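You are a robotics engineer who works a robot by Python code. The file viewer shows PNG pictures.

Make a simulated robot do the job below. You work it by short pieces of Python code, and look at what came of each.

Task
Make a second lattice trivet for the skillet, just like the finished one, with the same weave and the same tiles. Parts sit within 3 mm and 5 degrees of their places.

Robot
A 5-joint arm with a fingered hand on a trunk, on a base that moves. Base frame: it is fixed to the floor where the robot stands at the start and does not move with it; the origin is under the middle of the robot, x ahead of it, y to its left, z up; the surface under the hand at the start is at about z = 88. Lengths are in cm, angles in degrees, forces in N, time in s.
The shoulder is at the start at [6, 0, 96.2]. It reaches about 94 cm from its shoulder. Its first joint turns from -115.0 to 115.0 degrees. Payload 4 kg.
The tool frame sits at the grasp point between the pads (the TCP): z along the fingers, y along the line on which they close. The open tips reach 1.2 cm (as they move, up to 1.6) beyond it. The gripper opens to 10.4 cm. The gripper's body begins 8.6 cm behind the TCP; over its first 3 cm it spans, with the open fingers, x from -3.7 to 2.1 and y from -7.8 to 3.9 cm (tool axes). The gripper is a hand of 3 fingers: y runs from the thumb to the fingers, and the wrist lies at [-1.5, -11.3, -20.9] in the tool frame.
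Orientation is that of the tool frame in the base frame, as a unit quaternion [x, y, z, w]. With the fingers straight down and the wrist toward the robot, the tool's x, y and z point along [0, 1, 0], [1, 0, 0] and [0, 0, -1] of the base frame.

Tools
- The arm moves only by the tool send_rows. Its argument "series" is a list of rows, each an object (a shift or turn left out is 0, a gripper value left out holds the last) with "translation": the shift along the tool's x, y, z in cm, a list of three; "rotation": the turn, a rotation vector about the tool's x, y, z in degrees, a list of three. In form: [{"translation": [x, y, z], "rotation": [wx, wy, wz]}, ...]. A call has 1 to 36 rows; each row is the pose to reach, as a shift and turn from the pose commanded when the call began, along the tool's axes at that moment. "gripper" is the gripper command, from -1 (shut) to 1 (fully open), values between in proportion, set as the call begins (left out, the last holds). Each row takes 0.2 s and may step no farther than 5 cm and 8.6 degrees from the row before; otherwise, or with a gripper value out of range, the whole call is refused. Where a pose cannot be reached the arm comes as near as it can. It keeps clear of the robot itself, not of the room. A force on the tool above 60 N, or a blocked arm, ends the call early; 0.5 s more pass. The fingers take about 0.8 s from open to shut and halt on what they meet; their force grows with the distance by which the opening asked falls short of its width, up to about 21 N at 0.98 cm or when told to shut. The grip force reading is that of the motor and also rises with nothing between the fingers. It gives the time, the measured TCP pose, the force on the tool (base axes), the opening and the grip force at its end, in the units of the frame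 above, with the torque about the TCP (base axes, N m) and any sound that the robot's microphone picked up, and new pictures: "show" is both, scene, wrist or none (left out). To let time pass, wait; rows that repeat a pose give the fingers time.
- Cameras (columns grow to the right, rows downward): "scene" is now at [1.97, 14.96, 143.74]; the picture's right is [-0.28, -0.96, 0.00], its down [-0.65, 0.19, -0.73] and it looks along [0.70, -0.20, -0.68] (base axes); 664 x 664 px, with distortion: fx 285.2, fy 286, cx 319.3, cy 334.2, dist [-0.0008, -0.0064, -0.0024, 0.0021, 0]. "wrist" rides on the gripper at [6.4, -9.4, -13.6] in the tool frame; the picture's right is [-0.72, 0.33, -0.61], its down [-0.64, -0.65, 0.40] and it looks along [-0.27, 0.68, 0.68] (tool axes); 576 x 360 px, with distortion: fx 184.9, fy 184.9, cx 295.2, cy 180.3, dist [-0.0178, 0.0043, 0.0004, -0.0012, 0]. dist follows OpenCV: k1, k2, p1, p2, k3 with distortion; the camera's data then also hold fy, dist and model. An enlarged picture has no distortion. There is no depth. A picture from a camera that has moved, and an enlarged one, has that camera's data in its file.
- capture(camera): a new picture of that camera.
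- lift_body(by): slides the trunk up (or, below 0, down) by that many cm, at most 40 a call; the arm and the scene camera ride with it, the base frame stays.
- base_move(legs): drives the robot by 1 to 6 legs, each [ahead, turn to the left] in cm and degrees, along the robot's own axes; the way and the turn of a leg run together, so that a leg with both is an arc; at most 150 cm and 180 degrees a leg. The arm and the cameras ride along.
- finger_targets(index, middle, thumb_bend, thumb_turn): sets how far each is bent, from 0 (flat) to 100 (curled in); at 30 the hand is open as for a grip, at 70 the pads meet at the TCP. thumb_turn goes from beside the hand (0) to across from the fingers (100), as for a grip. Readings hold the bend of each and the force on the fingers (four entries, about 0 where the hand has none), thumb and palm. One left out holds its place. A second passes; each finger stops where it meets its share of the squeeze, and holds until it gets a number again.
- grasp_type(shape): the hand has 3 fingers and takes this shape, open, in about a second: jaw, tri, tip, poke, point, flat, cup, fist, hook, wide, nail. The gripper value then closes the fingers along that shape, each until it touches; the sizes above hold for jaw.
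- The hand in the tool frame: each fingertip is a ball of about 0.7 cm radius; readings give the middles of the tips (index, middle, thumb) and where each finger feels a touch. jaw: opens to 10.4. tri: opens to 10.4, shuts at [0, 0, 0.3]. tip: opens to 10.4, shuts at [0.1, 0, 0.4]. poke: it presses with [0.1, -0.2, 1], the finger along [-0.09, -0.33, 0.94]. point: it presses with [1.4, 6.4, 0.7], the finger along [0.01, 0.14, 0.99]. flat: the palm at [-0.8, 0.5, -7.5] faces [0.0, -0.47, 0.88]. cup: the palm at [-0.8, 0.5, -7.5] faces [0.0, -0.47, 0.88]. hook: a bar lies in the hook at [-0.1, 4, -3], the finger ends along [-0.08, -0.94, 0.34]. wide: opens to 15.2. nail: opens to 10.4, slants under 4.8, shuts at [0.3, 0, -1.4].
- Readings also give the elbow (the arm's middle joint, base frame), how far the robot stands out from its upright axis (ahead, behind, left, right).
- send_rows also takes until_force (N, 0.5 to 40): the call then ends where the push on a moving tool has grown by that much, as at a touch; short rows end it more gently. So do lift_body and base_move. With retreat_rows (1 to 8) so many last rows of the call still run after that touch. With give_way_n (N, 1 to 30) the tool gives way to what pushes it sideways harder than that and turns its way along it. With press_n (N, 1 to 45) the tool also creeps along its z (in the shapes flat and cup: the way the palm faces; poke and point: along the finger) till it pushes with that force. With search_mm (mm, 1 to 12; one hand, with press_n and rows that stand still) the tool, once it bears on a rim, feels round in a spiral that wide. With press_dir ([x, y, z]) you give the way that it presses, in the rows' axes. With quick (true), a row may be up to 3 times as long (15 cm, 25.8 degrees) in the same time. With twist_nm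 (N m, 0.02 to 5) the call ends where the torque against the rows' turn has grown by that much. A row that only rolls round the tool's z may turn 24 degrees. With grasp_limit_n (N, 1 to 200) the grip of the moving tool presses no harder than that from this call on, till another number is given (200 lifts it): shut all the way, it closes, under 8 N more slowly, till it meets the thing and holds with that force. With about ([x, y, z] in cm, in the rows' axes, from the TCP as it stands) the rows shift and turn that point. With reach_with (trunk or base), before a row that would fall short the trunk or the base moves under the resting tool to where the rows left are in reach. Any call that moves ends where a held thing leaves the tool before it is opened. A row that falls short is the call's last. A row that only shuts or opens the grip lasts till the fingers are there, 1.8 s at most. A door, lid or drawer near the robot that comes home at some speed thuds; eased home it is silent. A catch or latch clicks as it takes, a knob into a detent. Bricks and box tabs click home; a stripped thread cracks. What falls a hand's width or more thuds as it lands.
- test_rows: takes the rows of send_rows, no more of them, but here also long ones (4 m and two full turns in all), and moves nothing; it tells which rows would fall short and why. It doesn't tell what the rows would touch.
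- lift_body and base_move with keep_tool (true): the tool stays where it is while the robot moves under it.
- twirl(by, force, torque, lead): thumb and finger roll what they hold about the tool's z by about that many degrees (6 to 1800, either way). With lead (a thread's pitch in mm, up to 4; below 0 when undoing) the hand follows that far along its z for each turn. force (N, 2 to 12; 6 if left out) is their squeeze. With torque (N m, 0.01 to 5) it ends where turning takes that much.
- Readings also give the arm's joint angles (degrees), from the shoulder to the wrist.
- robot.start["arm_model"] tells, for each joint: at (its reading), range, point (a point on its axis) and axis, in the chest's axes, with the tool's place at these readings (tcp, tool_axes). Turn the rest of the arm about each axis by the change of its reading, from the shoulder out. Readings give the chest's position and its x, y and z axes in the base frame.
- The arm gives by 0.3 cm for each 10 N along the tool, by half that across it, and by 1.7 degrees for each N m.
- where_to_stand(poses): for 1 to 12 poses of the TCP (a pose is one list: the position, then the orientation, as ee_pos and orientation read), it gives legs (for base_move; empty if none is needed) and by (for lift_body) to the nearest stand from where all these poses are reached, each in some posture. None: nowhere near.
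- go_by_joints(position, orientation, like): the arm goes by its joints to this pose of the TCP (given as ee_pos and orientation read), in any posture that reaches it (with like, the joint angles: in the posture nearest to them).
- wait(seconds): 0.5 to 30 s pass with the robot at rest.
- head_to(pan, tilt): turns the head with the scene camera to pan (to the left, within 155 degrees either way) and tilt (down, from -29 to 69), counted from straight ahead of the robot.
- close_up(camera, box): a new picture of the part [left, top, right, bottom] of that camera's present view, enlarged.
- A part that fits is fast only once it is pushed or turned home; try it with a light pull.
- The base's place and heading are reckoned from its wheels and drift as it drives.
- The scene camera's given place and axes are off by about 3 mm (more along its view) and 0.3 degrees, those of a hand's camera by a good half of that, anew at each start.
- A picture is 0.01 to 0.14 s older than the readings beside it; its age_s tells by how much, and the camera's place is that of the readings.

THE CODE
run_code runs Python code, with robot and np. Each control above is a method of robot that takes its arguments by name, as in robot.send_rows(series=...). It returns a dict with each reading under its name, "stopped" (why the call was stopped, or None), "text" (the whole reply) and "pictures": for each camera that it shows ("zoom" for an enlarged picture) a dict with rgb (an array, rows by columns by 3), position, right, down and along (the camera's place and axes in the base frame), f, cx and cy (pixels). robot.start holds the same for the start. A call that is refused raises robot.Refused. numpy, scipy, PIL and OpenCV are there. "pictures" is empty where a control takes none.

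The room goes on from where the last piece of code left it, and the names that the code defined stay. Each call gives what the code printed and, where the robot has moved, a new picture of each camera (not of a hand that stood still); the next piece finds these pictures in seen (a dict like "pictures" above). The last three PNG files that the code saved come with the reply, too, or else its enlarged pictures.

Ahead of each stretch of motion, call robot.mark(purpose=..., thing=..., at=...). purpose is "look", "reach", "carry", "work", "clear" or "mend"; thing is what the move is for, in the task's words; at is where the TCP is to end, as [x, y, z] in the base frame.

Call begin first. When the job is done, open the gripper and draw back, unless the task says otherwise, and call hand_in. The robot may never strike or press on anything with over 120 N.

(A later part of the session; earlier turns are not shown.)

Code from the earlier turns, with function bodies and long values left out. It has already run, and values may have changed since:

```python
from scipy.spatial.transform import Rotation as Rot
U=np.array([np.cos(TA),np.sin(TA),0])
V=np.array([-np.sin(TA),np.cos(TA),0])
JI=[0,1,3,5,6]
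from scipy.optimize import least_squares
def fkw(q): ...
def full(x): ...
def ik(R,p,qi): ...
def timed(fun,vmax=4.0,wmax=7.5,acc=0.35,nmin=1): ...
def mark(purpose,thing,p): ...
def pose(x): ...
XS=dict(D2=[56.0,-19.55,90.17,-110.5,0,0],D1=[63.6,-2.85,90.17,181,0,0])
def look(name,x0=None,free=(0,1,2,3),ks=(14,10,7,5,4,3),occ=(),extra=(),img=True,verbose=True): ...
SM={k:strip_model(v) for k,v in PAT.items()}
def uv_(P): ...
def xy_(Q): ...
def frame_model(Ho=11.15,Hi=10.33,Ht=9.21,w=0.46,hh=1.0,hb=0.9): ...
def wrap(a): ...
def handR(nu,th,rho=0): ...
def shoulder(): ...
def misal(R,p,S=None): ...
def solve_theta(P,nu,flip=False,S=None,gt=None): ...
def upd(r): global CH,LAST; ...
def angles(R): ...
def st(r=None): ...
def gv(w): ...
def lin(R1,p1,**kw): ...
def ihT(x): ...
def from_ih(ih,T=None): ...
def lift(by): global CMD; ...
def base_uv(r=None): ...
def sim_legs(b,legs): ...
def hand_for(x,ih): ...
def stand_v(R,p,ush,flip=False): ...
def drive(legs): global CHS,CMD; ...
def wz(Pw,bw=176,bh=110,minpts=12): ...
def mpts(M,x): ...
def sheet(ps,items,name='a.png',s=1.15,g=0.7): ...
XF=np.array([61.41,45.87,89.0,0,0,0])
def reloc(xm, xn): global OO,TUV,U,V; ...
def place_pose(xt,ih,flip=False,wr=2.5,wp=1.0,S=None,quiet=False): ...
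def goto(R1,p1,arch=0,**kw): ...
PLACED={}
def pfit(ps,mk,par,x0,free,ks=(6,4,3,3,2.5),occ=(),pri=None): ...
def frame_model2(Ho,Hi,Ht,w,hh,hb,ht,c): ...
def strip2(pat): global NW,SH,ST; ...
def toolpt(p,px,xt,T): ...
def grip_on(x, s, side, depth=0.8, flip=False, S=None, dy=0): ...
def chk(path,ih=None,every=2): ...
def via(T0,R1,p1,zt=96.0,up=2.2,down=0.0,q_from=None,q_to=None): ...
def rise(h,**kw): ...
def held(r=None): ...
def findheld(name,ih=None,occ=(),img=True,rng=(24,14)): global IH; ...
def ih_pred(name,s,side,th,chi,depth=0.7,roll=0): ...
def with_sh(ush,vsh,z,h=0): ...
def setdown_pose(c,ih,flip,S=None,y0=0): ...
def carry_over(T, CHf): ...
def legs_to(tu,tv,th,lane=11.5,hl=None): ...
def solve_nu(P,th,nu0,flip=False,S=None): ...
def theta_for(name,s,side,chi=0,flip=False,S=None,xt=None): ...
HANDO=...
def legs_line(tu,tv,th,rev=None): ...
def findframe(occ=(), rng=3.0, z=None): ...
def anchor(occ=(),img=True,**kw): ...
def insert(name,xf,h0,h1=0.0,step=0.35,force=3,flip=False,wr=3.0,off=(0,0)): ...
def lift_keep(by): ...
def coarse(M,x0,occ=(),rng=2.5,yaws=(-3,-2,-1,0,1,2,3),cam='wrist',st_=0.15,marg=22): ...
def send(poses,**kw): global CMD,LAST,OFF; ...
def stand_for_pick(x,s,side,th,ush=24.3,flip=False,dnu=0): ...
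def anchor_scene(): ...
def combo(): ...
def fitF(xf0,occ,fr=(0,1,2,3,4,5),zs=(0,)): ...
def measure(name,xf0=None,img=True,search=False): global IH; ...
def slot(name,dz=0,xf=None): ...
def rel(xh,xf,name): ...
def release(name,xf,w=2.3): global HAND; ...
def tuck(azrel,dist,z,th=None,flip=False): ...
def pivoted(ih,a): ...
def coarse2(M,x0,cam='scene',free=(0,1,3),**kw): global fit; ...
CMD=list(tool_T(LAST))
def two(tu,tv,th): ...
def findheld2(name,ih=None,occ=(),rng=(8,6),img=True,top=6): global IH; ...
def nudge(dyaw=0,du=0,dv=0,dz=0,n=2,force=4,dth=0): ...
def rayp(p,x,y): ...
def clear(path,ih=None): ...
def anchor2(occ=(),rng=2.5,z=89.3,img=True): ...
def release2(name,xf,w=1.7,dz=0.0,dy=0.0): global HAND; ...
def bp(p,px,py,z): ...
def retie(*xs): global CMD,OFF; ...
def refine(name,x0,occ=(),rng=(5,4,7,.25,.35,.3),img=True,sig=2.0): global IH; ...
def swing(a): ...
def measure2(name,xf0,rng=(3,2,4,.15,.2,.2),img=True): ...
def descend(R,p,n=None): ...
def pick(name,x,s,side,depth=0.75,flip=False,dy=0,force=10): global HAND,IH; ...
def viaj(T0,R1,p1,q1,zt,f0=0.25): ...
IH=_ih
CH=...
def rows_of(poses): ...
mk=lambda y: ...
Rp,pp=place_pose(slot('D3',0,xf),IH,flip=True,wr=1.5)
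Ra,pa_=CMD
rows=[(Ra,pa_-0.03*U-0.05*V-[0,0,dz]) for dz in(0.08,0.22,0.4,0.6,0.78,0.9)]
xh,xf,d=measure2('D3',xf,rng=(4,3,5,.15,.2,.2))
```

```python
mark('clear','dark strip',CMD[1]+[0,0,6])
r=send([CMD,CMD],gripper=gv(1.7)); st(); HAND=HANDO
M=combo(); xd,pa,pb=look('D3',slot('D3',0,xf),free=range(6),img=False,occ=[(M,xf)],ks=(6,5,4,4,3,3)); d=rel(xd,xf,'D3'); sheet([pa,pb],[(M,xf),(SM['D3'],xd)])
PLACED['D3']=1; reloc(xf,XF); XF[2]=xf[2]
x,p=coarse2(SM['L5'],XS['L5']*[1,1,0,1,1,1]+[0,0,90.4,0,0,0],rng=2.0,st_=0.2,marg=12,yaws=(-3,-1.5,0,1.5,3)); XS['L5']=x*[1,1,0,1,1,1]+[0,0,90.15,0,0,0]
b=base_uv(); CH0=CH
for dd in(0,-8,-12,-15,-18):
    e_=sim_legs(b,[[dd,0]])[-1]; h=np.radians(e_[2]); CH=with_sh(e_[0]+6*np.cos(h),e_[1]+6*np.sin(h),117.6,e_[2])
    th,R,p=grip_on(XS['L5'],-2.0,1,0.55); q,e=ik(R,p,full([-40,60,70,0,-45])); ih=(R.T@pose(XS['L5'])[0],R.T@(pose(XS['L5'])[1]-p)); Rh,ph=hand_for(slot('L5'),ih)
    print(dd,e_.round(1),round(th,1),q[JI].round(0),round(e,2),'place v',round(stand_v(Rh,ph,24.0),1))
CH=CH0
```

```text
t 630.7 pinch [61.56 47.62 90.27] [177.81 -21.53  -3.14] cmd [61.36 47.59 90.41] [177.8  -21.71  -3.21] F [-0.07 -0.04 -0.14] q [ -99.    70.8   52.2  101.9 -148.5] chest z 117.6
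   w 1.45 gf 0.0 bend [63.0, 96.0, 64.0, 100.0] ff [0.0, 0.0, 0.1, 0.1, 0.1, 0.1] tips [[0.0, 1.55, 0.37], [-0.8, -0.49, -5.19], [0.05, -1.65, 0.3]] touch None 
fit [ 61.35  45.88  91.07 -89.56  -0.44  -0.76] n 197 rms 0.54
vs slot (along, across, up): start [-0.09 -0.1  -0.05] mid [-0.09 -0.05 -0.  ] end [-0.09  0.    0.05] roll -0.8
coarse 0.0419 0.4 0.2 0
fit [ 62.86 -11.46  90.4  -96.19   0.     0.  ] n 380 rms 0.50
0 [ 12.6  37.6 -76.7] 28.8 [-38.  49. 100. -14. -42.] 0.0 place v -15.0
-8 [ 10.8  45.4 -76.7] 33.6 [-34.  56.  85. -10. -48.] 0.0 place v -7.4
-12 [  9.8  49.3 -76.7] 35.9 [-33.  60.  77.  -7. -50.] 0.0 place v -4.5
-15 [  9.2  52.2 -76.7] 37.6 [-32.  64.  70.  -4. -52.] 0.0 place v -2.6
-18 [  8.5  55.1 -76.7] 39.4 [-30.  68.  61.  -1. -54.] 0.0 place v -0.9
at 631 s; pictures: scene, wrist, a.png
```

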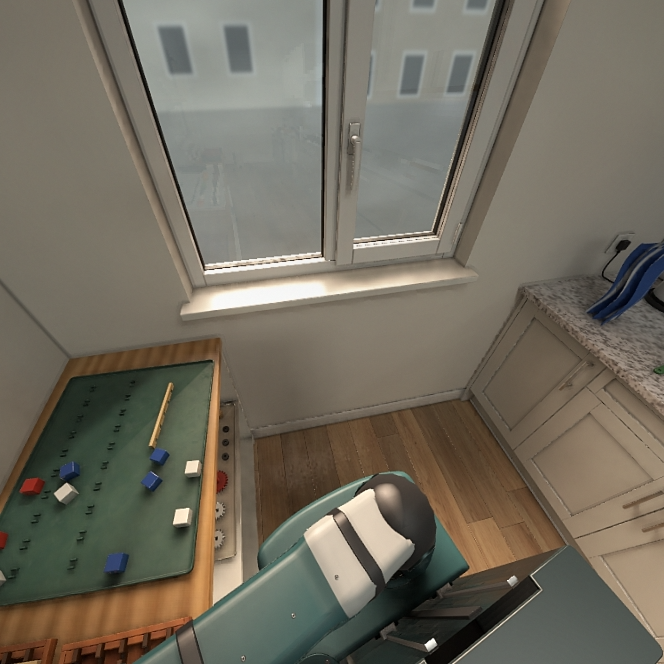

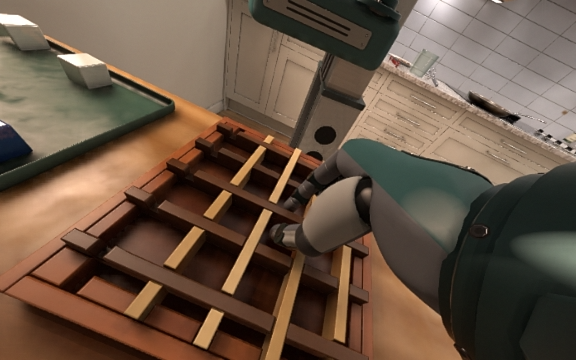

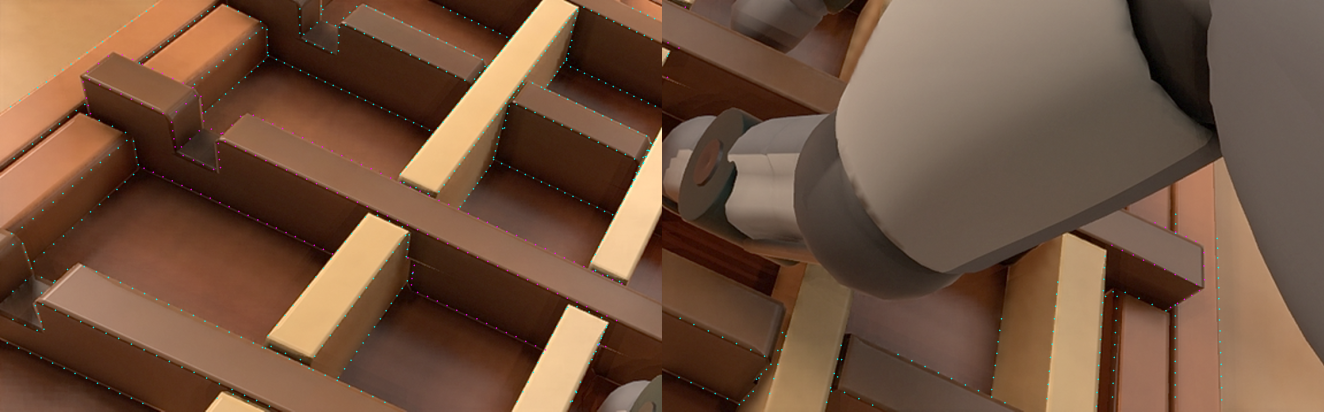

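```python
b=base_uv(); e_=sim_legs(b,[[-12.5,0]])[-1]; h=np.radians(e_[2]); CHf=with_sh(e_[0]+6*np.cos(h),e_[1]+6*np.sin(h),117.6,e_[2]); CH0=CH; CH=CHf
th,Rg,pg=grip_on(XS['L5'],-2.0,1,0.55); qg,e=ik(Rg,pg+[0,0,5.0],full([-33,60,77,-7,-50])); CH=CH0
Rt,pt=carry_over((Rg,pg+[0,0,5.0]),CHf)
path=timed(via(CMD,Rt,pt,zt=99,up=3.2,down=0,q_to=qg),vmax=4.5,wmax=8.4); chk(path,every=3); print(clear(path).round(0).T)
```

```text
0 [61.4 47.8 91.5] [178. -22.  -3.] low 90.3(1) [ -99.   70.   53.  102. -149.] e0.00 
3 [64.2 44.1 98.2] [168. -23.   5.] low 96.9(0) [ -94.   61.   56.  101. -142.] e0.00 
6 [68.6 36.4 99. ] [147. -21.  19.] low 97.3(0) [ -85.   57.   59.   90. -129.] e0.00 
9 [72. 28. 99.] [124. -14.  30.] low 96.9(0) [ -77.   55.   62.   77. -116.] e0.00 
12 [74.1 19.  99. ] [96. -2. 37.] low 96.7(0) [ -68.   52.   65.   64. -103.] e0.00 
15 [74.8  9.5 99. ] [66. 14. 36.] low 96.8(0) [-60.  51.  68.  50. -91.] e0.00 
18 [73.9 -0.4 99. ] [38. 26. 29.] low 97.0(0) [-51.  50.  71.  36. -78.] e0.00 
21 [ 71.3 -10.4  98.8] [15. 34. 17.] low 97.1(0) [-42.  50.  75.  20. -65.] e0.00 
24 [ 66.9 -19.8  96.9] [-3. 36.  3.] low 95.7(0) [-34.  53.  78.   2. -53.] e0.00 
26 [ 66.  -21.4  94.9] [-6. 36.  0.] low 93.8(0) [-32.  55.  78.  -3. -51.] e0.00 
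rows 27 worst ik 0.00
[[90. 92. 96. 97. 97. 97. 97. 97. 97. 97. 97. 97. 97. 97. 97. 97. 97. 97. 97. 97. 97. 97. 97. 97. 96. 95. 94.]
 [79. 79. 80. 81. 81. 82. 82. 82. 82. 82. 82. 81. 81. 80. 80. 80. 81. 81. 80. 80. 79. 78. 76. 74. 72. 71. 71.]]
at 631 s; pictures: none, as the robot has not moved
```

```python
mark('reach','light strip',pg)
r=send(path,gripper=gv(2.0))
if not r['stopped']: drive([[-12.5,0]])
retie(); st()
x,p=coarse(SM['L5'],XS['L5'],rng=2.0,st_=0.15,marg=14,yaws=(-2,-1,0,1,2))
x,pa,pb=look('L5',x,free=(0,1,2,3),img=False,ks=(10,8,7,5,4,3)); sheet([pa,pb],[(SM['L5'],x)]); print(grip_on(x,-2,1,0.55)[0])
```

```text
drive None 638.4 [24.83, 45.71, -96.3] [  9.64  49.98 -76.71] 
t 638.4 pinch [63.19 -9.47 94.57] [-6.06 36.43  0.02] cmd [63.05 -9.38 94.76] [-6.14 36.29  0.04] F [-0.69 -0.14 -0.5 ] q [-32.4  55.1  77.3  -2.3 -50.7] chest z 117.6
   w 1.79 gf 0.1 bend [61.0, 93.0, 63.0, 100.0] ff [0.0, 0.0, 0.0, 0.1, 0.0, 0.1] tips [[0.0, 1.7, 0.44], [-0.86, -0.47, -4.72], [-0.01, -1.81, 0.25]] touch None 
coarse 0.0399 -0.2 -0.35 0
fit [ 62.51 -11.73  90.4  -96.19   0.     0.  ] n 362 rms 0.59
fit [ 62.48 -11.72  90.44 -96.23   0.     0.  ] n 415 rms 0.81
36.74909816278359
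at 638 s; pictures: scene, wrist, a.png
```

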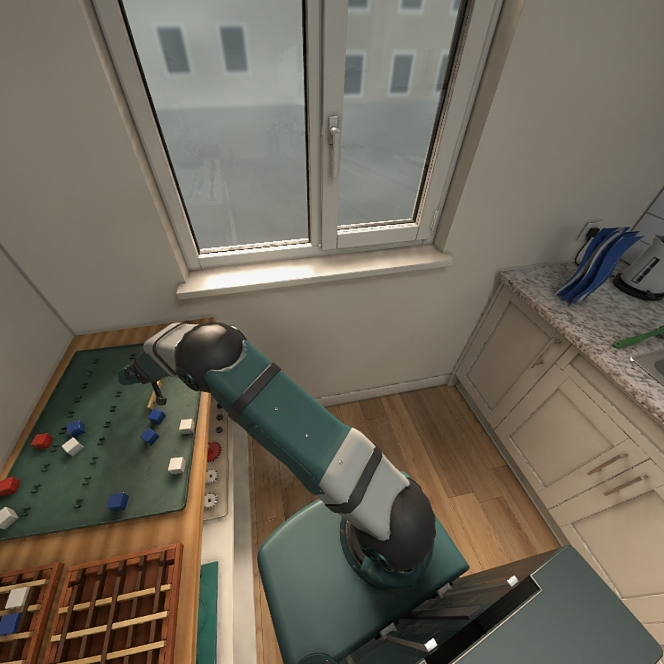

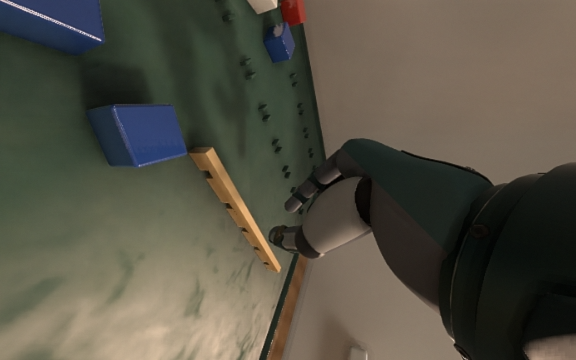

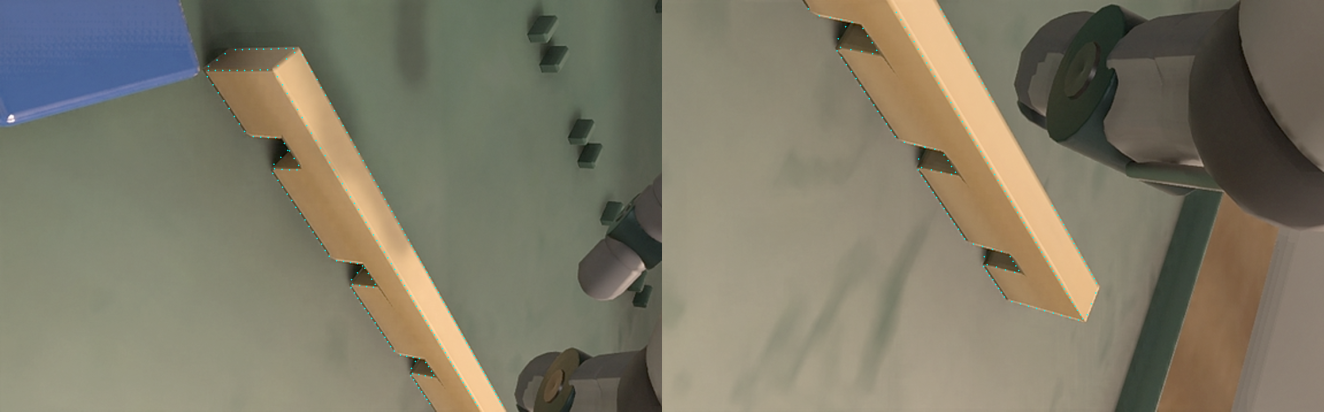

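```python
XS['L5']=x
ok=pick('L5',x,-1.7,1,depth=0.56,force=7); print(ok)
if ok:
    mark('carry','light strip',xy_(slot('L5')[:3]+[-1.7,0,0]))
    r=rise(3.0); st()
    xh=findheld2('L5',rng=(10,6),img=False); xh=refine('L5',xh,rng=(2,2,4,.15,.15,.15)); print(xh, held())
    Rh,ph=hand_for(slot('L5'),IH); vs=stand_v(Rh,ph,24.0); print(angles(Rh),vs)
```

```text
theta 37.0
t 642.4 pinch [ 62.82 -10.08  89.75] [-6.27 36.87  0.21] cmd [ 62.66 -10.03  89.88] [-6.23 37.01  0.  ] F [0.18 0.07 0.18] q [-31.9  61.   75.1  -6.2 -51.4] chest z 117.6
   w 0.16 gf 7.2 bend [68.0, 96.0, 68.0, 100.0] ff [7.2, 0.0, 0.0, 0.0, 7.3, 0.0] tips [[0.07, 0.64, 0.38], [-0.89, -0.32, -5.18], [-0.04, -1.12, 0.3]] touch [[0.09, 0.12, 0.41], None, [0.01, -0.47, 0.29]] 
True
t 643.5 pinch [62.72 -9.97 92.72] [-6.12 36.81  0.09] cmd [ 62.66 -10.03  92.88] [-6.23 37.01  0.  ] F [ 0.01 -0.32  0.2 ] q [-31.9  57.4  76.6  -4.  -51.4] chest z 117.6
   w 0.27 gf 7.5 bend [69.0, 100.0, 68.0, 100.0] ff [7.2, 0.2, 0.1, 0.0, 7.2, 0.1] tips [[0.2, 0.69, 0.44], [-0.96, -0.16, -5.83], [-0.04, -1.12, 0.3]] touch [[0.14, 0.33, 0.33], None, [0.02, -0.41, 0.32]] 
search 0.0321 [ 1.82  1.99 -2.77  0.2   0.16 -0.25]
fit [ 62.45 -11.62  93.45 -93.12   2.32  -0.64] n 267 rms 0.76
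refine 0.1804 -> 0.2673 [-0.81 -0.61 -0.96  0.06 -0.02  0.02]
fit [ 62.34 -11.63  93.53 -93.82   1.79  -0.18] n 270 rms 0.75
[ 62.34 -11.63  93.53 -93.82   1.79  -0.18] True
[87.6  38.79 -0.26] 1.4403335760279887
at 644 s; pictures: scene, wrist, a.png
```

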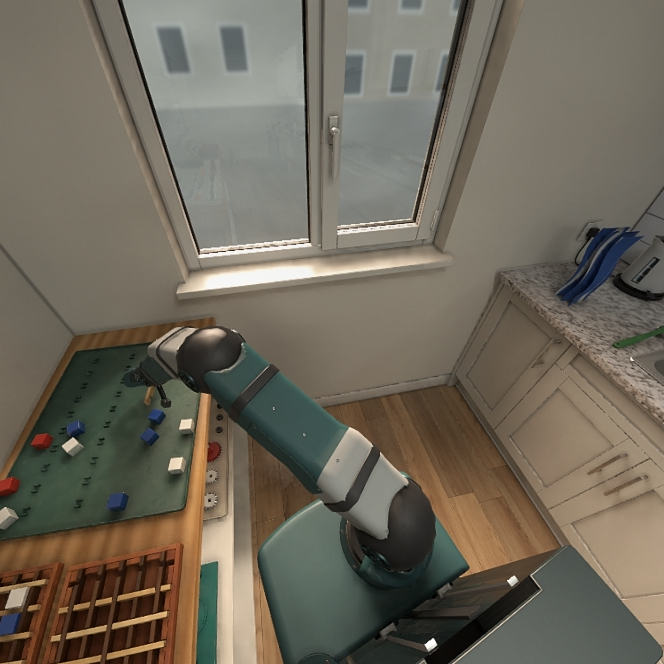

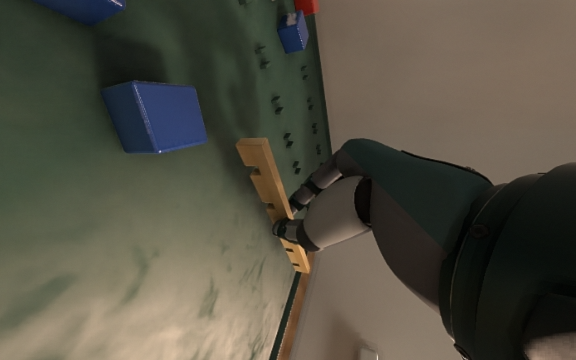

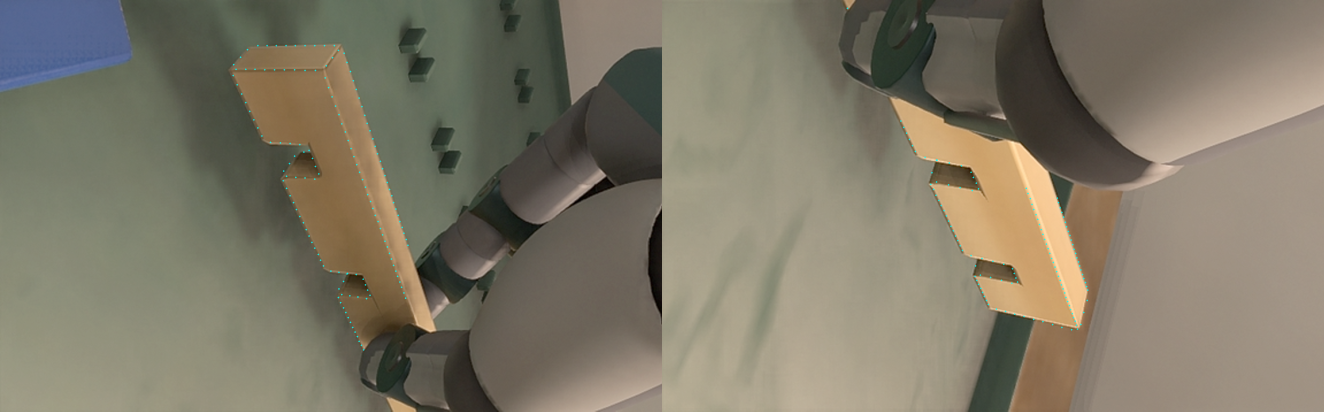

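```python
CHf=with_sh(24.0,0.8,117.6); CH0=CH; CH=CHf; q,e=ik(Rh,ph+[0,0,7],full([-48,30,120,-10,-50])); print(q[JI].round(1),e); CH=CH0
q[0]=-72; Rt,pt=fkw(q)
path=timed(via(CMD,Rt,pt,zt=97.5,up=2.0,q_to=q),vmax=4,wmax=7); chk(path,IH,every=4)
b=base_uv(); mk=lambda y:[[14,-90-b[2]],[y[0],0],[y[1],90]]
s_=least_squares(lambda y:sim_legs(b,mk(y))[-1,:2]-[17.9,0.6],[30,10]); Lg=np.round(mk(s_.x),2).tolist(); print(Lg)
Rn,pn=path[-1]; Ro=Rn@IH[0]; t=pn+Rn@IH[1]; E=uv_(np.array([t+Ro@np.array([s2,0,-2]) for s2 in(-10.2,10.2)]+[pn+Rn@np.array([0,4,-5])]))[:,:2]-b[:2]
tr=sim_legs(b,Lg); Q=np.array([[(Rot.from_euler('z',k[2]-b[2],degrees=True).as_matrix()[:2,:2]@e2)+k[:2] for e2 in E] for k in tr]); print(Q[...,0].max(),Q[...,1].min(),tr[[60,120]])
if Q[...,1].min()>-31:
    r=send(path)
    if not r['stopped']: drive(Lg)
    retie(); st(); print(held())
```

```text
[-48.4  26.3 131.7 -29.8 -52.7] 0.11992046745760361
0 [62.7 -9.8 93.8] [-6. 37. -0.] low 92.7(0) [-32.  57.  77.  -4. -51.] e0.00 ends [[63.0, -1.4, 92.5], [61.7, -21.7, 91.8]]
4 [66.7 -0.1 97.5] [ 2. 37. -0.] low 96.4(0) [-40.  48.  88.  -6. -52.] e0.00 ends [[65.9, 8.3, 96.1], [67.4, -12.1, 95.6]]
8 [68.8 14.8 97.5] [14. 38. -0.] low 96.5(0) [-51.  40. 104. -15. -52.] e0.00 ends [[66.3, 22.8, 96.1], [72.0, 3.2, 95.7]]
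12 [66.3 29.6 97.5] [26. 38. -0.] low 96.5(1) [-64.  32. 121. -24. -52.] e0.00 ends [[62.0, 36.8, 96.0], [71.9, 19.0, 95.8]]
16 [62.2 38.  97.6] [35. 39. -0.] low 96.6(1) [-72.  26. 132. -30. -53.] e0.00 ends [[57.0, 44.6, 96.1], [69.3, 28.3, 96.0]]
rows 17 worst ik 0.00
[[14.0, -13.28], [28.85, 0.0], [10.43, 90.0]]
75.92095604870659 -27.55802602306892 [[ 11.26  36.09 -90.  ]
 [ 11.26   7.24 -90.  ]]
drive None 654.0 [15.69, -2.5, -20.0] [18.08  1.75 -0.31] 
t 654.0 pinch [42.1  50.   97.14] [111.09  38.65  -0.38] cmd [42.25 50.06 97.26] [111.13  38.63  -0.39] F [-0.54  0.02 -0.7 ] q [-72.   26.5 131.8 -30.  -52.7] chest z 117.6
   w 0.17 gf 6.9 bend [68.0, 100.0, 68.0, 100.0] ff [6.7, 0.0, 0.1, 0.1, 6.7, 0.0] tips [[0.17, 0.69, 0.5], [-0.88, -0.18, -5.87], [0.06, -1.05, 0.3]] touch [[0.1, 0.29, 0.45], None, [0.01, -0.52, 0.29]] 
True
at 654 s; pictures: scene, wrist
```

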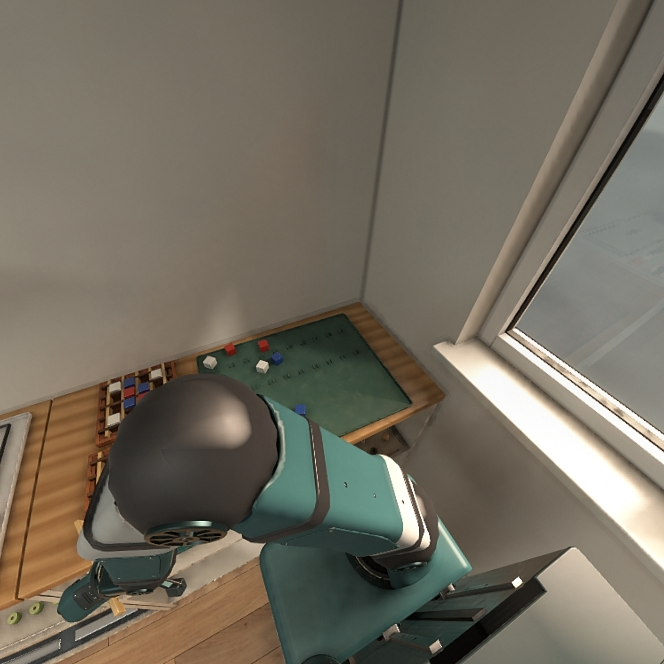

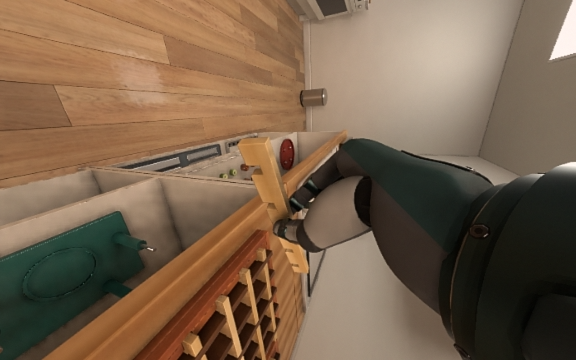

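```python
XF[2]=89.1
xh=refine('L5',from_ih(IH),img=False)
Rp,pp=place_pose(slot('L5',3.6),IH)
path=timed(via(CMD,Rp,pp,zt=97.3,up=0,down=0.8),vmax=3.5); 
r=send(path); st()
xh=refine('L5',from_ih(IH),occ=[(combo(),XF)])
anchor2(occ=[(SM['L5'],xh)],rng=3.0,z=89.1)
xh=from_ih(IH); d=rel(xh,XF,'L5'); Rp,pp=place_pose(slot('L5',2.3),IH)
```

```text
refine 0.0843 -> 0.1988 [-1.06  0.23 -6.91  0.16  0.2  -0.15]
fit [43.81 50.67 97.89 22.73  0.65 -5.79] n 268 rms 0.93
misfit 5.76 -> pitch, roll [-1.   -5.82]
t 656.8 pinch [59.71 38.1  93.8 ] [88.27 40.3  -0.39] cmd [59.73 38.06 93.99] [88.41 40.28 -0.41] F [ 0.58 -0.43 -0.4 ] q [-48.3  32.  133.  -37.9 -54.2] chest z 117.6
   w 0.23 gf 6.6 bend [68.0, 100.0, 67.0, 100.0] ff [6.6, 0.0, 0.1, 0.1, 6.6, 0.1] tips [[0.17, 0.69, 0.5], [-0.88, -0.18, -5.87], [0.02, -1.07, 0.28]] touch [[0.15, 0.34, 0.4], None, [0.07, -0.5, 0.27]] 
refine 0.0962 -> 0.3338 [-1.26  0.43 -1.89 -0.02  0.01 -0.02]
fit [61.36 38.03 94.63 -1.34 -0.71 -8.49] n 272 rms 0.59
coarse 0.0228 0.08 0.52 0
fit [61.5  46.35 89.2   0.13  0.    0.  ] n 2227 rms 0.83
fit [61.48 46.3  89.26  0.1   0.    0.  ] n 2463 rms 0.85
base [17.93  1.39 -0.42] shoulder [ 23.93   1.35 117.61]
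vs slot (along, across, up): start [-0.11 -0.24  3.29] mid [-0.12 -0.49  3.41] end [-0.12 -0.74  3.53] roll -8.5
misfit 9.13 -> pitch, roll [-1.62 -9.51]
at 657 s; pictures: scene, wrist, a.png, c.png
```

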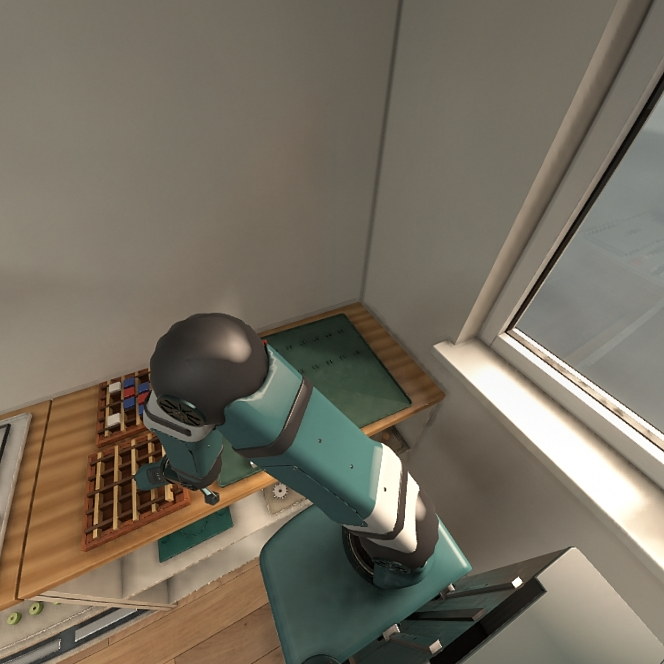

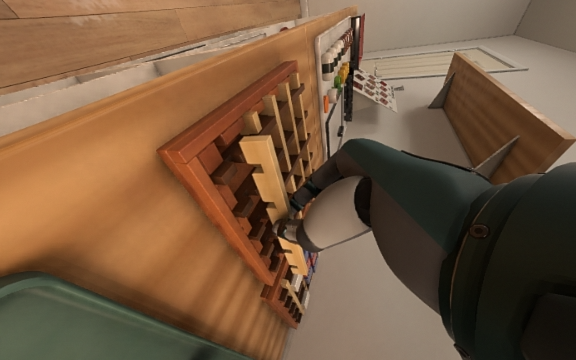

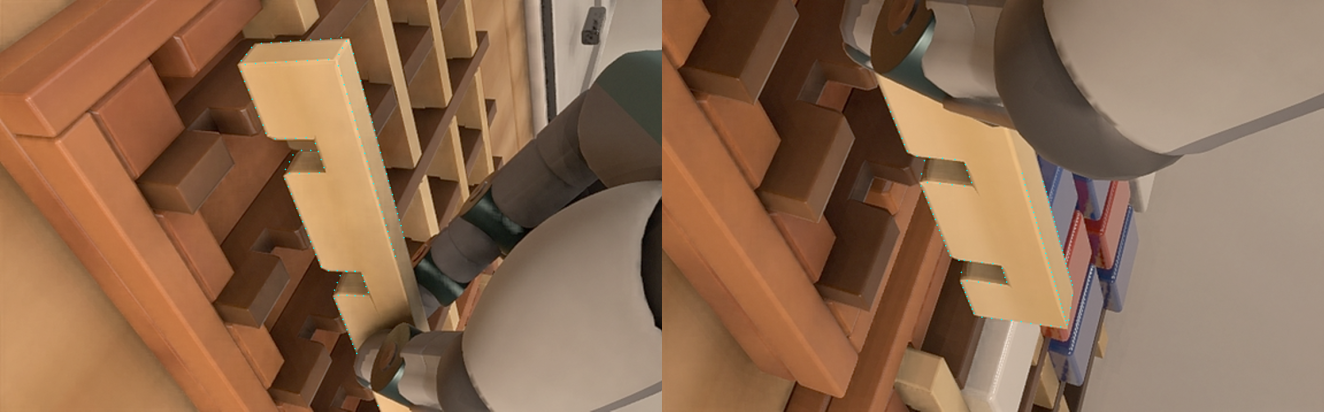

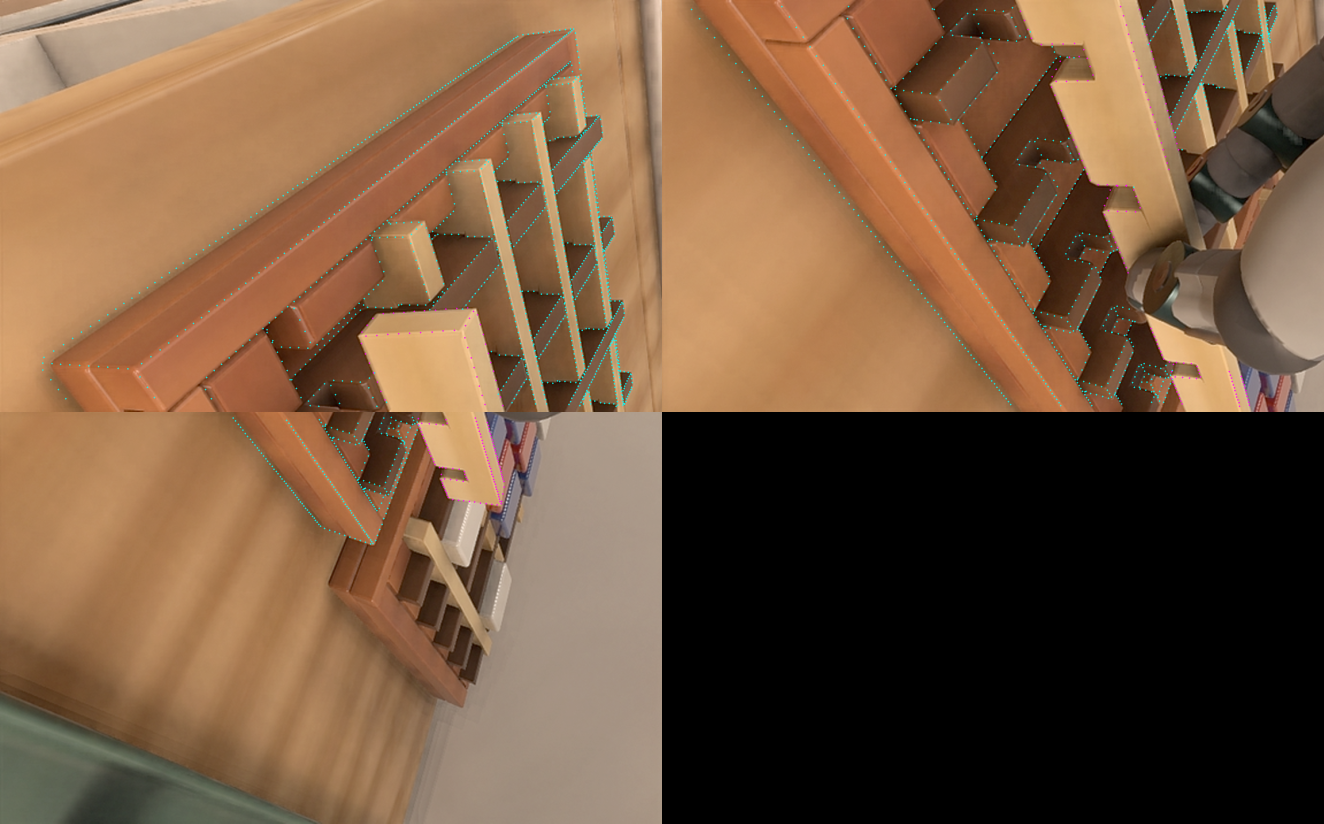

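```python
Rh,ph=hand_for(slot('L5'),IH); vs=stand_v(Rh,ph,24.0); print(angles(Rh),vs)
b=base_uv(); mk=lambda y:[[y[0],40],[y[1],0],[y[2],-40-b[2]]]
mk=lambda y:[[y[0],40],[y[1],-40-b[2]]]
s_=least_squares(lambda y:sim_legs(b,mk(y))[-1,:2]-[18.0,-6.3],[-12,12]); print(s_.x,s_.fun)
mk=lambda y:[[y[0],y[2]],[y[1],-y[2]-b[2]]]
best=None
for a in(35,45,55):
    f=lambda y:sim_legs(b,[[y[0],a],[y[1],0],[y[2],-a-b[2]]])[-1,:2]-[18.0,-6.3]
    s_=least_squares(lambda y:np.r_[f(y),0.05*y[0]],[0,-12,12]); print(a,s_.x.round(1),sim_legs(b,[[s_.x[0],a],[s_.x[1],0],[s_.x[2],-a-b[2]]])[[60,120,180]].round(1).tolist())
```

```text
[89.74 39.53 -8.89] -7.232915467977197
[ 1999.76 -2001.46] [-0.  0.]
35 [ -0.  -24.8  21.8] [[17.9, 1.4, 34.6], [-2.5, -12.7, 34.6], [18.0, -6.3, 0.0]]
45 [  0.  -18.8  15. ] [[17.9, 1.4, 44.6], [4.5, -11.8, 44.6], [18.0, -6.3, -0.0]]
55 [ -0.  -15.   10.2] [[17.9, 1.4, 54.6], [9.2, -10.8, 54.6], [18.0, -6.3, -0.0]]
at 657 s; pictures: none, as the robot has not moved
```

```python
b=base_uv(); mk=lambda y:[[y[0],50],[y[0],-50-b[2]],[y[1],0]]
s_=least_squares(lambda y:sim_legs(b,mk(y))[-1,:2]-[18.0,-6.0],[-10,18]); Lg=np.round(mk(s_.x),2).tolist(); print(Lg)
mark('mend','light strip',xy_(slot('L5')[:3]+[-1.7,0,3]))
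r=rise(1.8)
drive(Lg); retie(); st(); print(held())
xh=refine('L5',from_ih(IH))
anchor2(occ=[(SM['L5'],xh)],rng=3.0,z=89.2)
xh=from_ih(IH); d=rel(xh,XF,'L5'); Rp,pp=place_pose(slot('L5',2.3),IH)
```

```text
[[-9.14, 50.0], [-9.14, -49.58], [16.16, 0.0]]
drive None 664.1 [13.7, -9.33, -20.8] [18.25 -5.84 -0.85] 
t 664.1 pinch [60.23 30.08 95.74] [87.92 40.2  -0.34] cmd [60.2  30.17 95.8 ] [87.92 40.18 -0.4 ] F [ 0.71 -0.49  0.3 ] q [-48.4  28.8 133.4 -34.9 -54.2] chest z 117.63
   w 0.17 gf 6.8 bend [69.0, 100.0, 68.0, 100.0] ff [6.7, 0.1, 0.0, 0.0, 6.8, 0.1] tips [[0.12, 0.58, 0.41], [-0.88, -0.18, -5.87], [0.05, -1.07, 0.26]] touch [[0.1, 0.28, 0.44], None, [-0.04, -0.49, 0.31]] 
True
refine 0.0444 -> 0.2746 [ 3.43 -0.41  4.63  0.15 -0.    0.01]
fit [61.96 30.16 96.45  1.6  -0.51 -4.37] n 262 rms 0.66
coarse 0.0249 -0.36 0.52 0
fit [60.99 46.32 89.22  0.35  0.    0.  ] n 2512 rms 0.86
fit [60.99 46.28 89.27  0.3   0.    0.  ] n 2689 rms 0.77
base [18.4  -6.02 -1.15] shoulder [ 24.4   -6.15 117.64]
vs slot (along, across, up): start [ 0.91 -8.46  5.12] mid [ 0.9  -8.24  5.21] end [ 0.9  -8.02  5.3 ] roll -4.4
misfit -7.15 -> pitch, roll [2.03 8.79]
at 664 s; pictures: scene, wrist, a.png, c.png
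```

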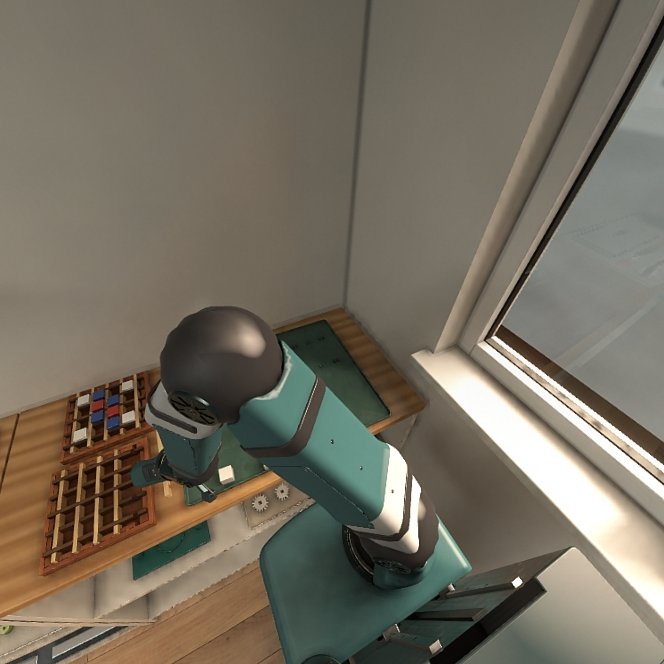

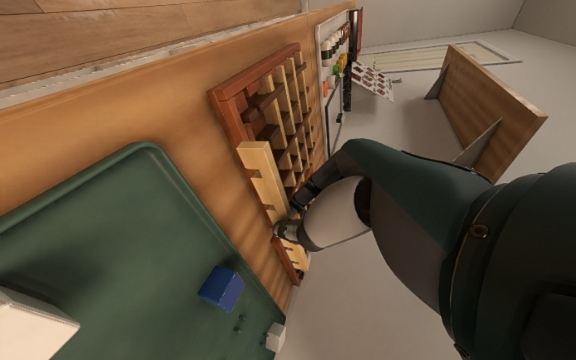

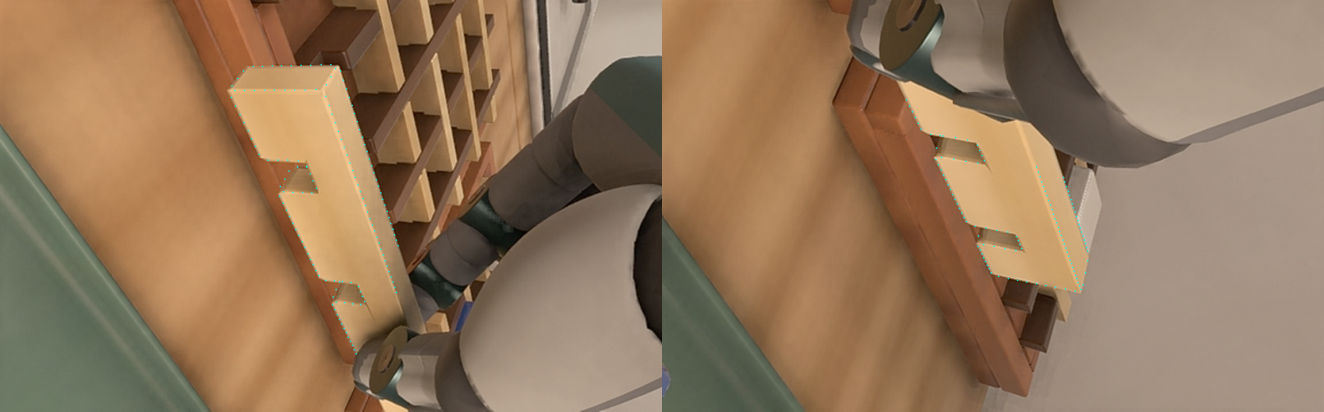

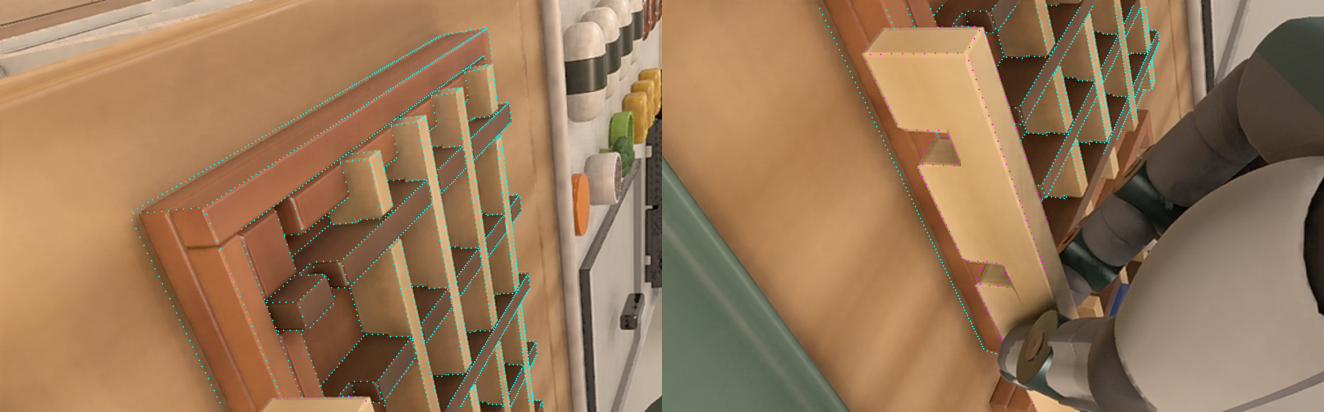

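```python
drive([[-3.5,0]]); retie()
xh=refine('L5',from_ih(IH),img=False,rng=(6,3,8,.25,.3,.3))
Rp,pp=place_pose(slot('L5',2.7),IH)
path=timed(via(CMD,Rp,pp,zt=CMD[1][2],up=0,down=0.5),vmax=2.5); 
r=send(path); st()
xh=refine('L5',from_ih(IH),occ=[(combo(),XF)],rng=(6,3,8,.25,.3,.3))
anchor2(occ=[(SM['L5'],xh)],rng=1.5,z=89.25,img=False)
xh=from_ih(IH); d=rel(xh,XF,'L5'); Rp,pp=place_pose(slot('L5',2.3),IH)
```

```text
drive None 665.2 [11.3, -8.2, -20.5] [14.96 -6.   -1.23] 
refine 0.0708 -> 0.2973 [-1.29  0.05  0.84 -0.01  0.03 -0.  ]
fit [58.89 29.69 96.43 -0.13 -0.55 -3.54] n 266 rms 0.59
misfit -1.84 -> pitch, roll [0.42 2.11]
t 667.0 pinch [59.74 38.   93.16] [87.77 38.93 -5.85] cmd [59.66 37.91 93.34] [87.6  38.98 -6.01] F [ 0.46  1.11 -1.1 ] q [-51.7  39.7 119.2 -35.2 -48.7] chest z 117.55
   w 0.16 gf 6.8 bend [69.0, 100.0, 68.0, 100.0] ff [6.3, 0.0, 0.0, 0.0, 6.5, 0.0] tips [[0.07, 0.66, 0.44], [-0.88, -0.18, -5.87], [0.0, -1.02, 0.31]] touch [[0.09, 0.31, 0.34], None, [0.04, -0.44, 0.31]] 
refine 0.2685 -> 0.3035 [-0.18  0.22  0.62  0.   -0.01  0.01]
fit [61.35 37.69 93.97  0.04  0.8   4.65] n 269 rms 0.94
coarse 0.0224 0.04 -0.18 -1
fit [61.45 45.89 89.18 -0.02  0.    0.  ] n 2164 rms 0.91
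fit [61.42 45.83 89.24 -0.05  0.    0.  ] n 2397 rms 0.84
base [15.03 -6.02 -1.17] shoulder [ 21.03  -6.14 117.56]
vs slot (along, across, up): start [-0.09 -0.04  2.9 ] mid [-0.09 -0.02  2.76] end [-0.09 -0.01  2.62] roll 4.7
misfit -4.13 -> pitch, roll [0.93 4.65]
at 667 s; pictures: scene, wrist, a.png
```

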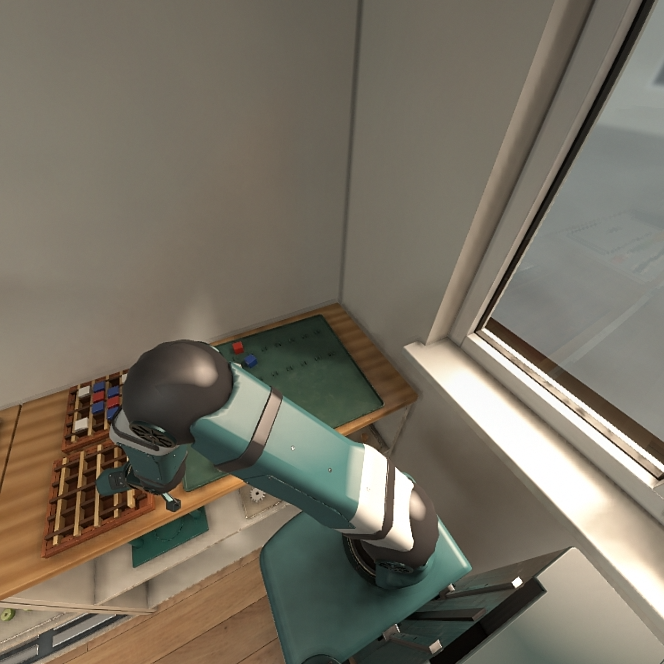

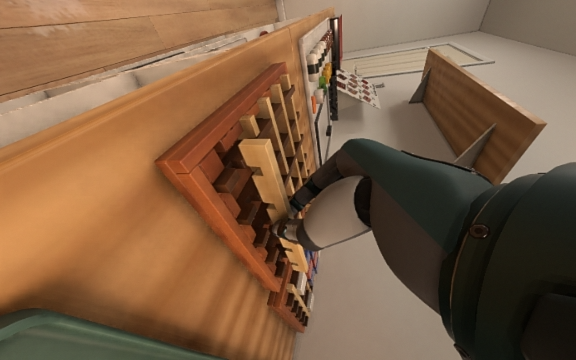

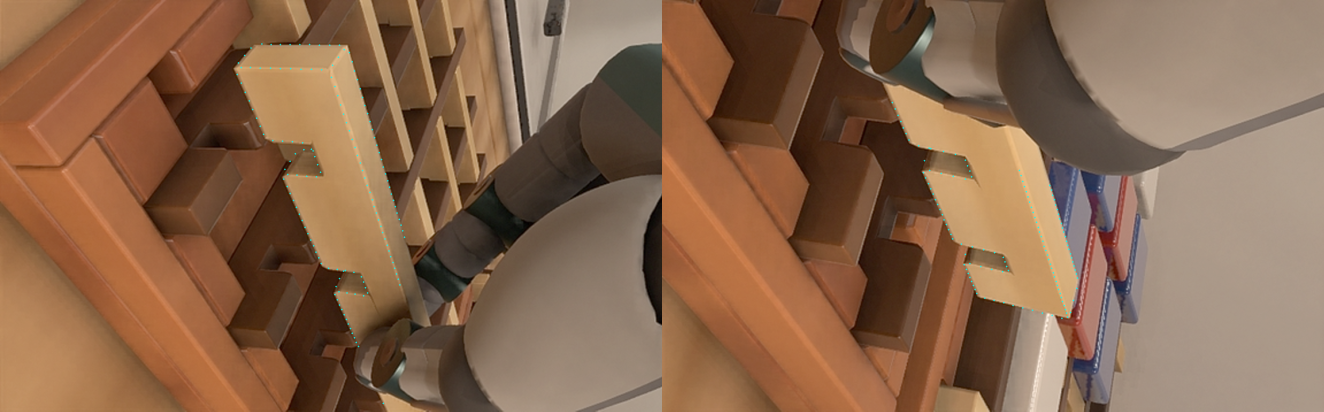

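```python
mark('carry','light strip',xy_(slot('L5')[:3]+[-1.7,0,0]))
xf=XF.copy(); Rp,pp=place_pose(slot('L5',0,xf),IH,wr=2.0); print(angles(Rp))
rows=[(Rp,pp+[0,0,h]) for h in(2.45,2.15,1.85,1.6,1.42)]
r=send(rows,until_force=2.5); st()
xh,xf,d=measure2('L5',xf,rng=(5,3,7,.15,.25,.2))
```

```text
misfit -4.13 -> pitch, roll [1.32 4.15]
[87.53 38.48 -5.49]
t 668.3 pinch [59.86 37.96 91.91] [87.7  38.73 -5.49] cmd [59.75 37.98 92.01] [87.53 38.48 -5.49] F [-0.61  0.53  0.  ] q [-51.6  41.7 118.3 -35.7 -48.9] chest z 117.55
   w 0.16 gf 6.9 bend [69.0, 100.0, 68.0, 100.0] ff [6.4, 0.1, 0.0, 0.0, 6.6, 0.0] tips [[0.07, 0.66, 0.44], [-0.88, -0.18, -5.87], [0.0, -1.02, 0.31]] touch [[0.02, 0.3, 0.41], None, [0.02, -0.5, 0.31]] 
refine 0.3031 -> 0.3334 [-0.04 -0.19 -1.14  0.11  0.1  -0.07]
fit [61.43 37.74 92.65  0.22  1.35  4.58] n 233 rms 1.00
fit [61.38 45.87 89.2  -0.07  0.24  0.01] n 2149 rms 0.80
vs slot (along, across, up): start [ 0.01 -0.06  1.66] mid [ 0.01 -0.01  1.47] end [0.01 0.04 1.28] roll 4.6
at 668 s; pictures: scene, wrist, a.png
```

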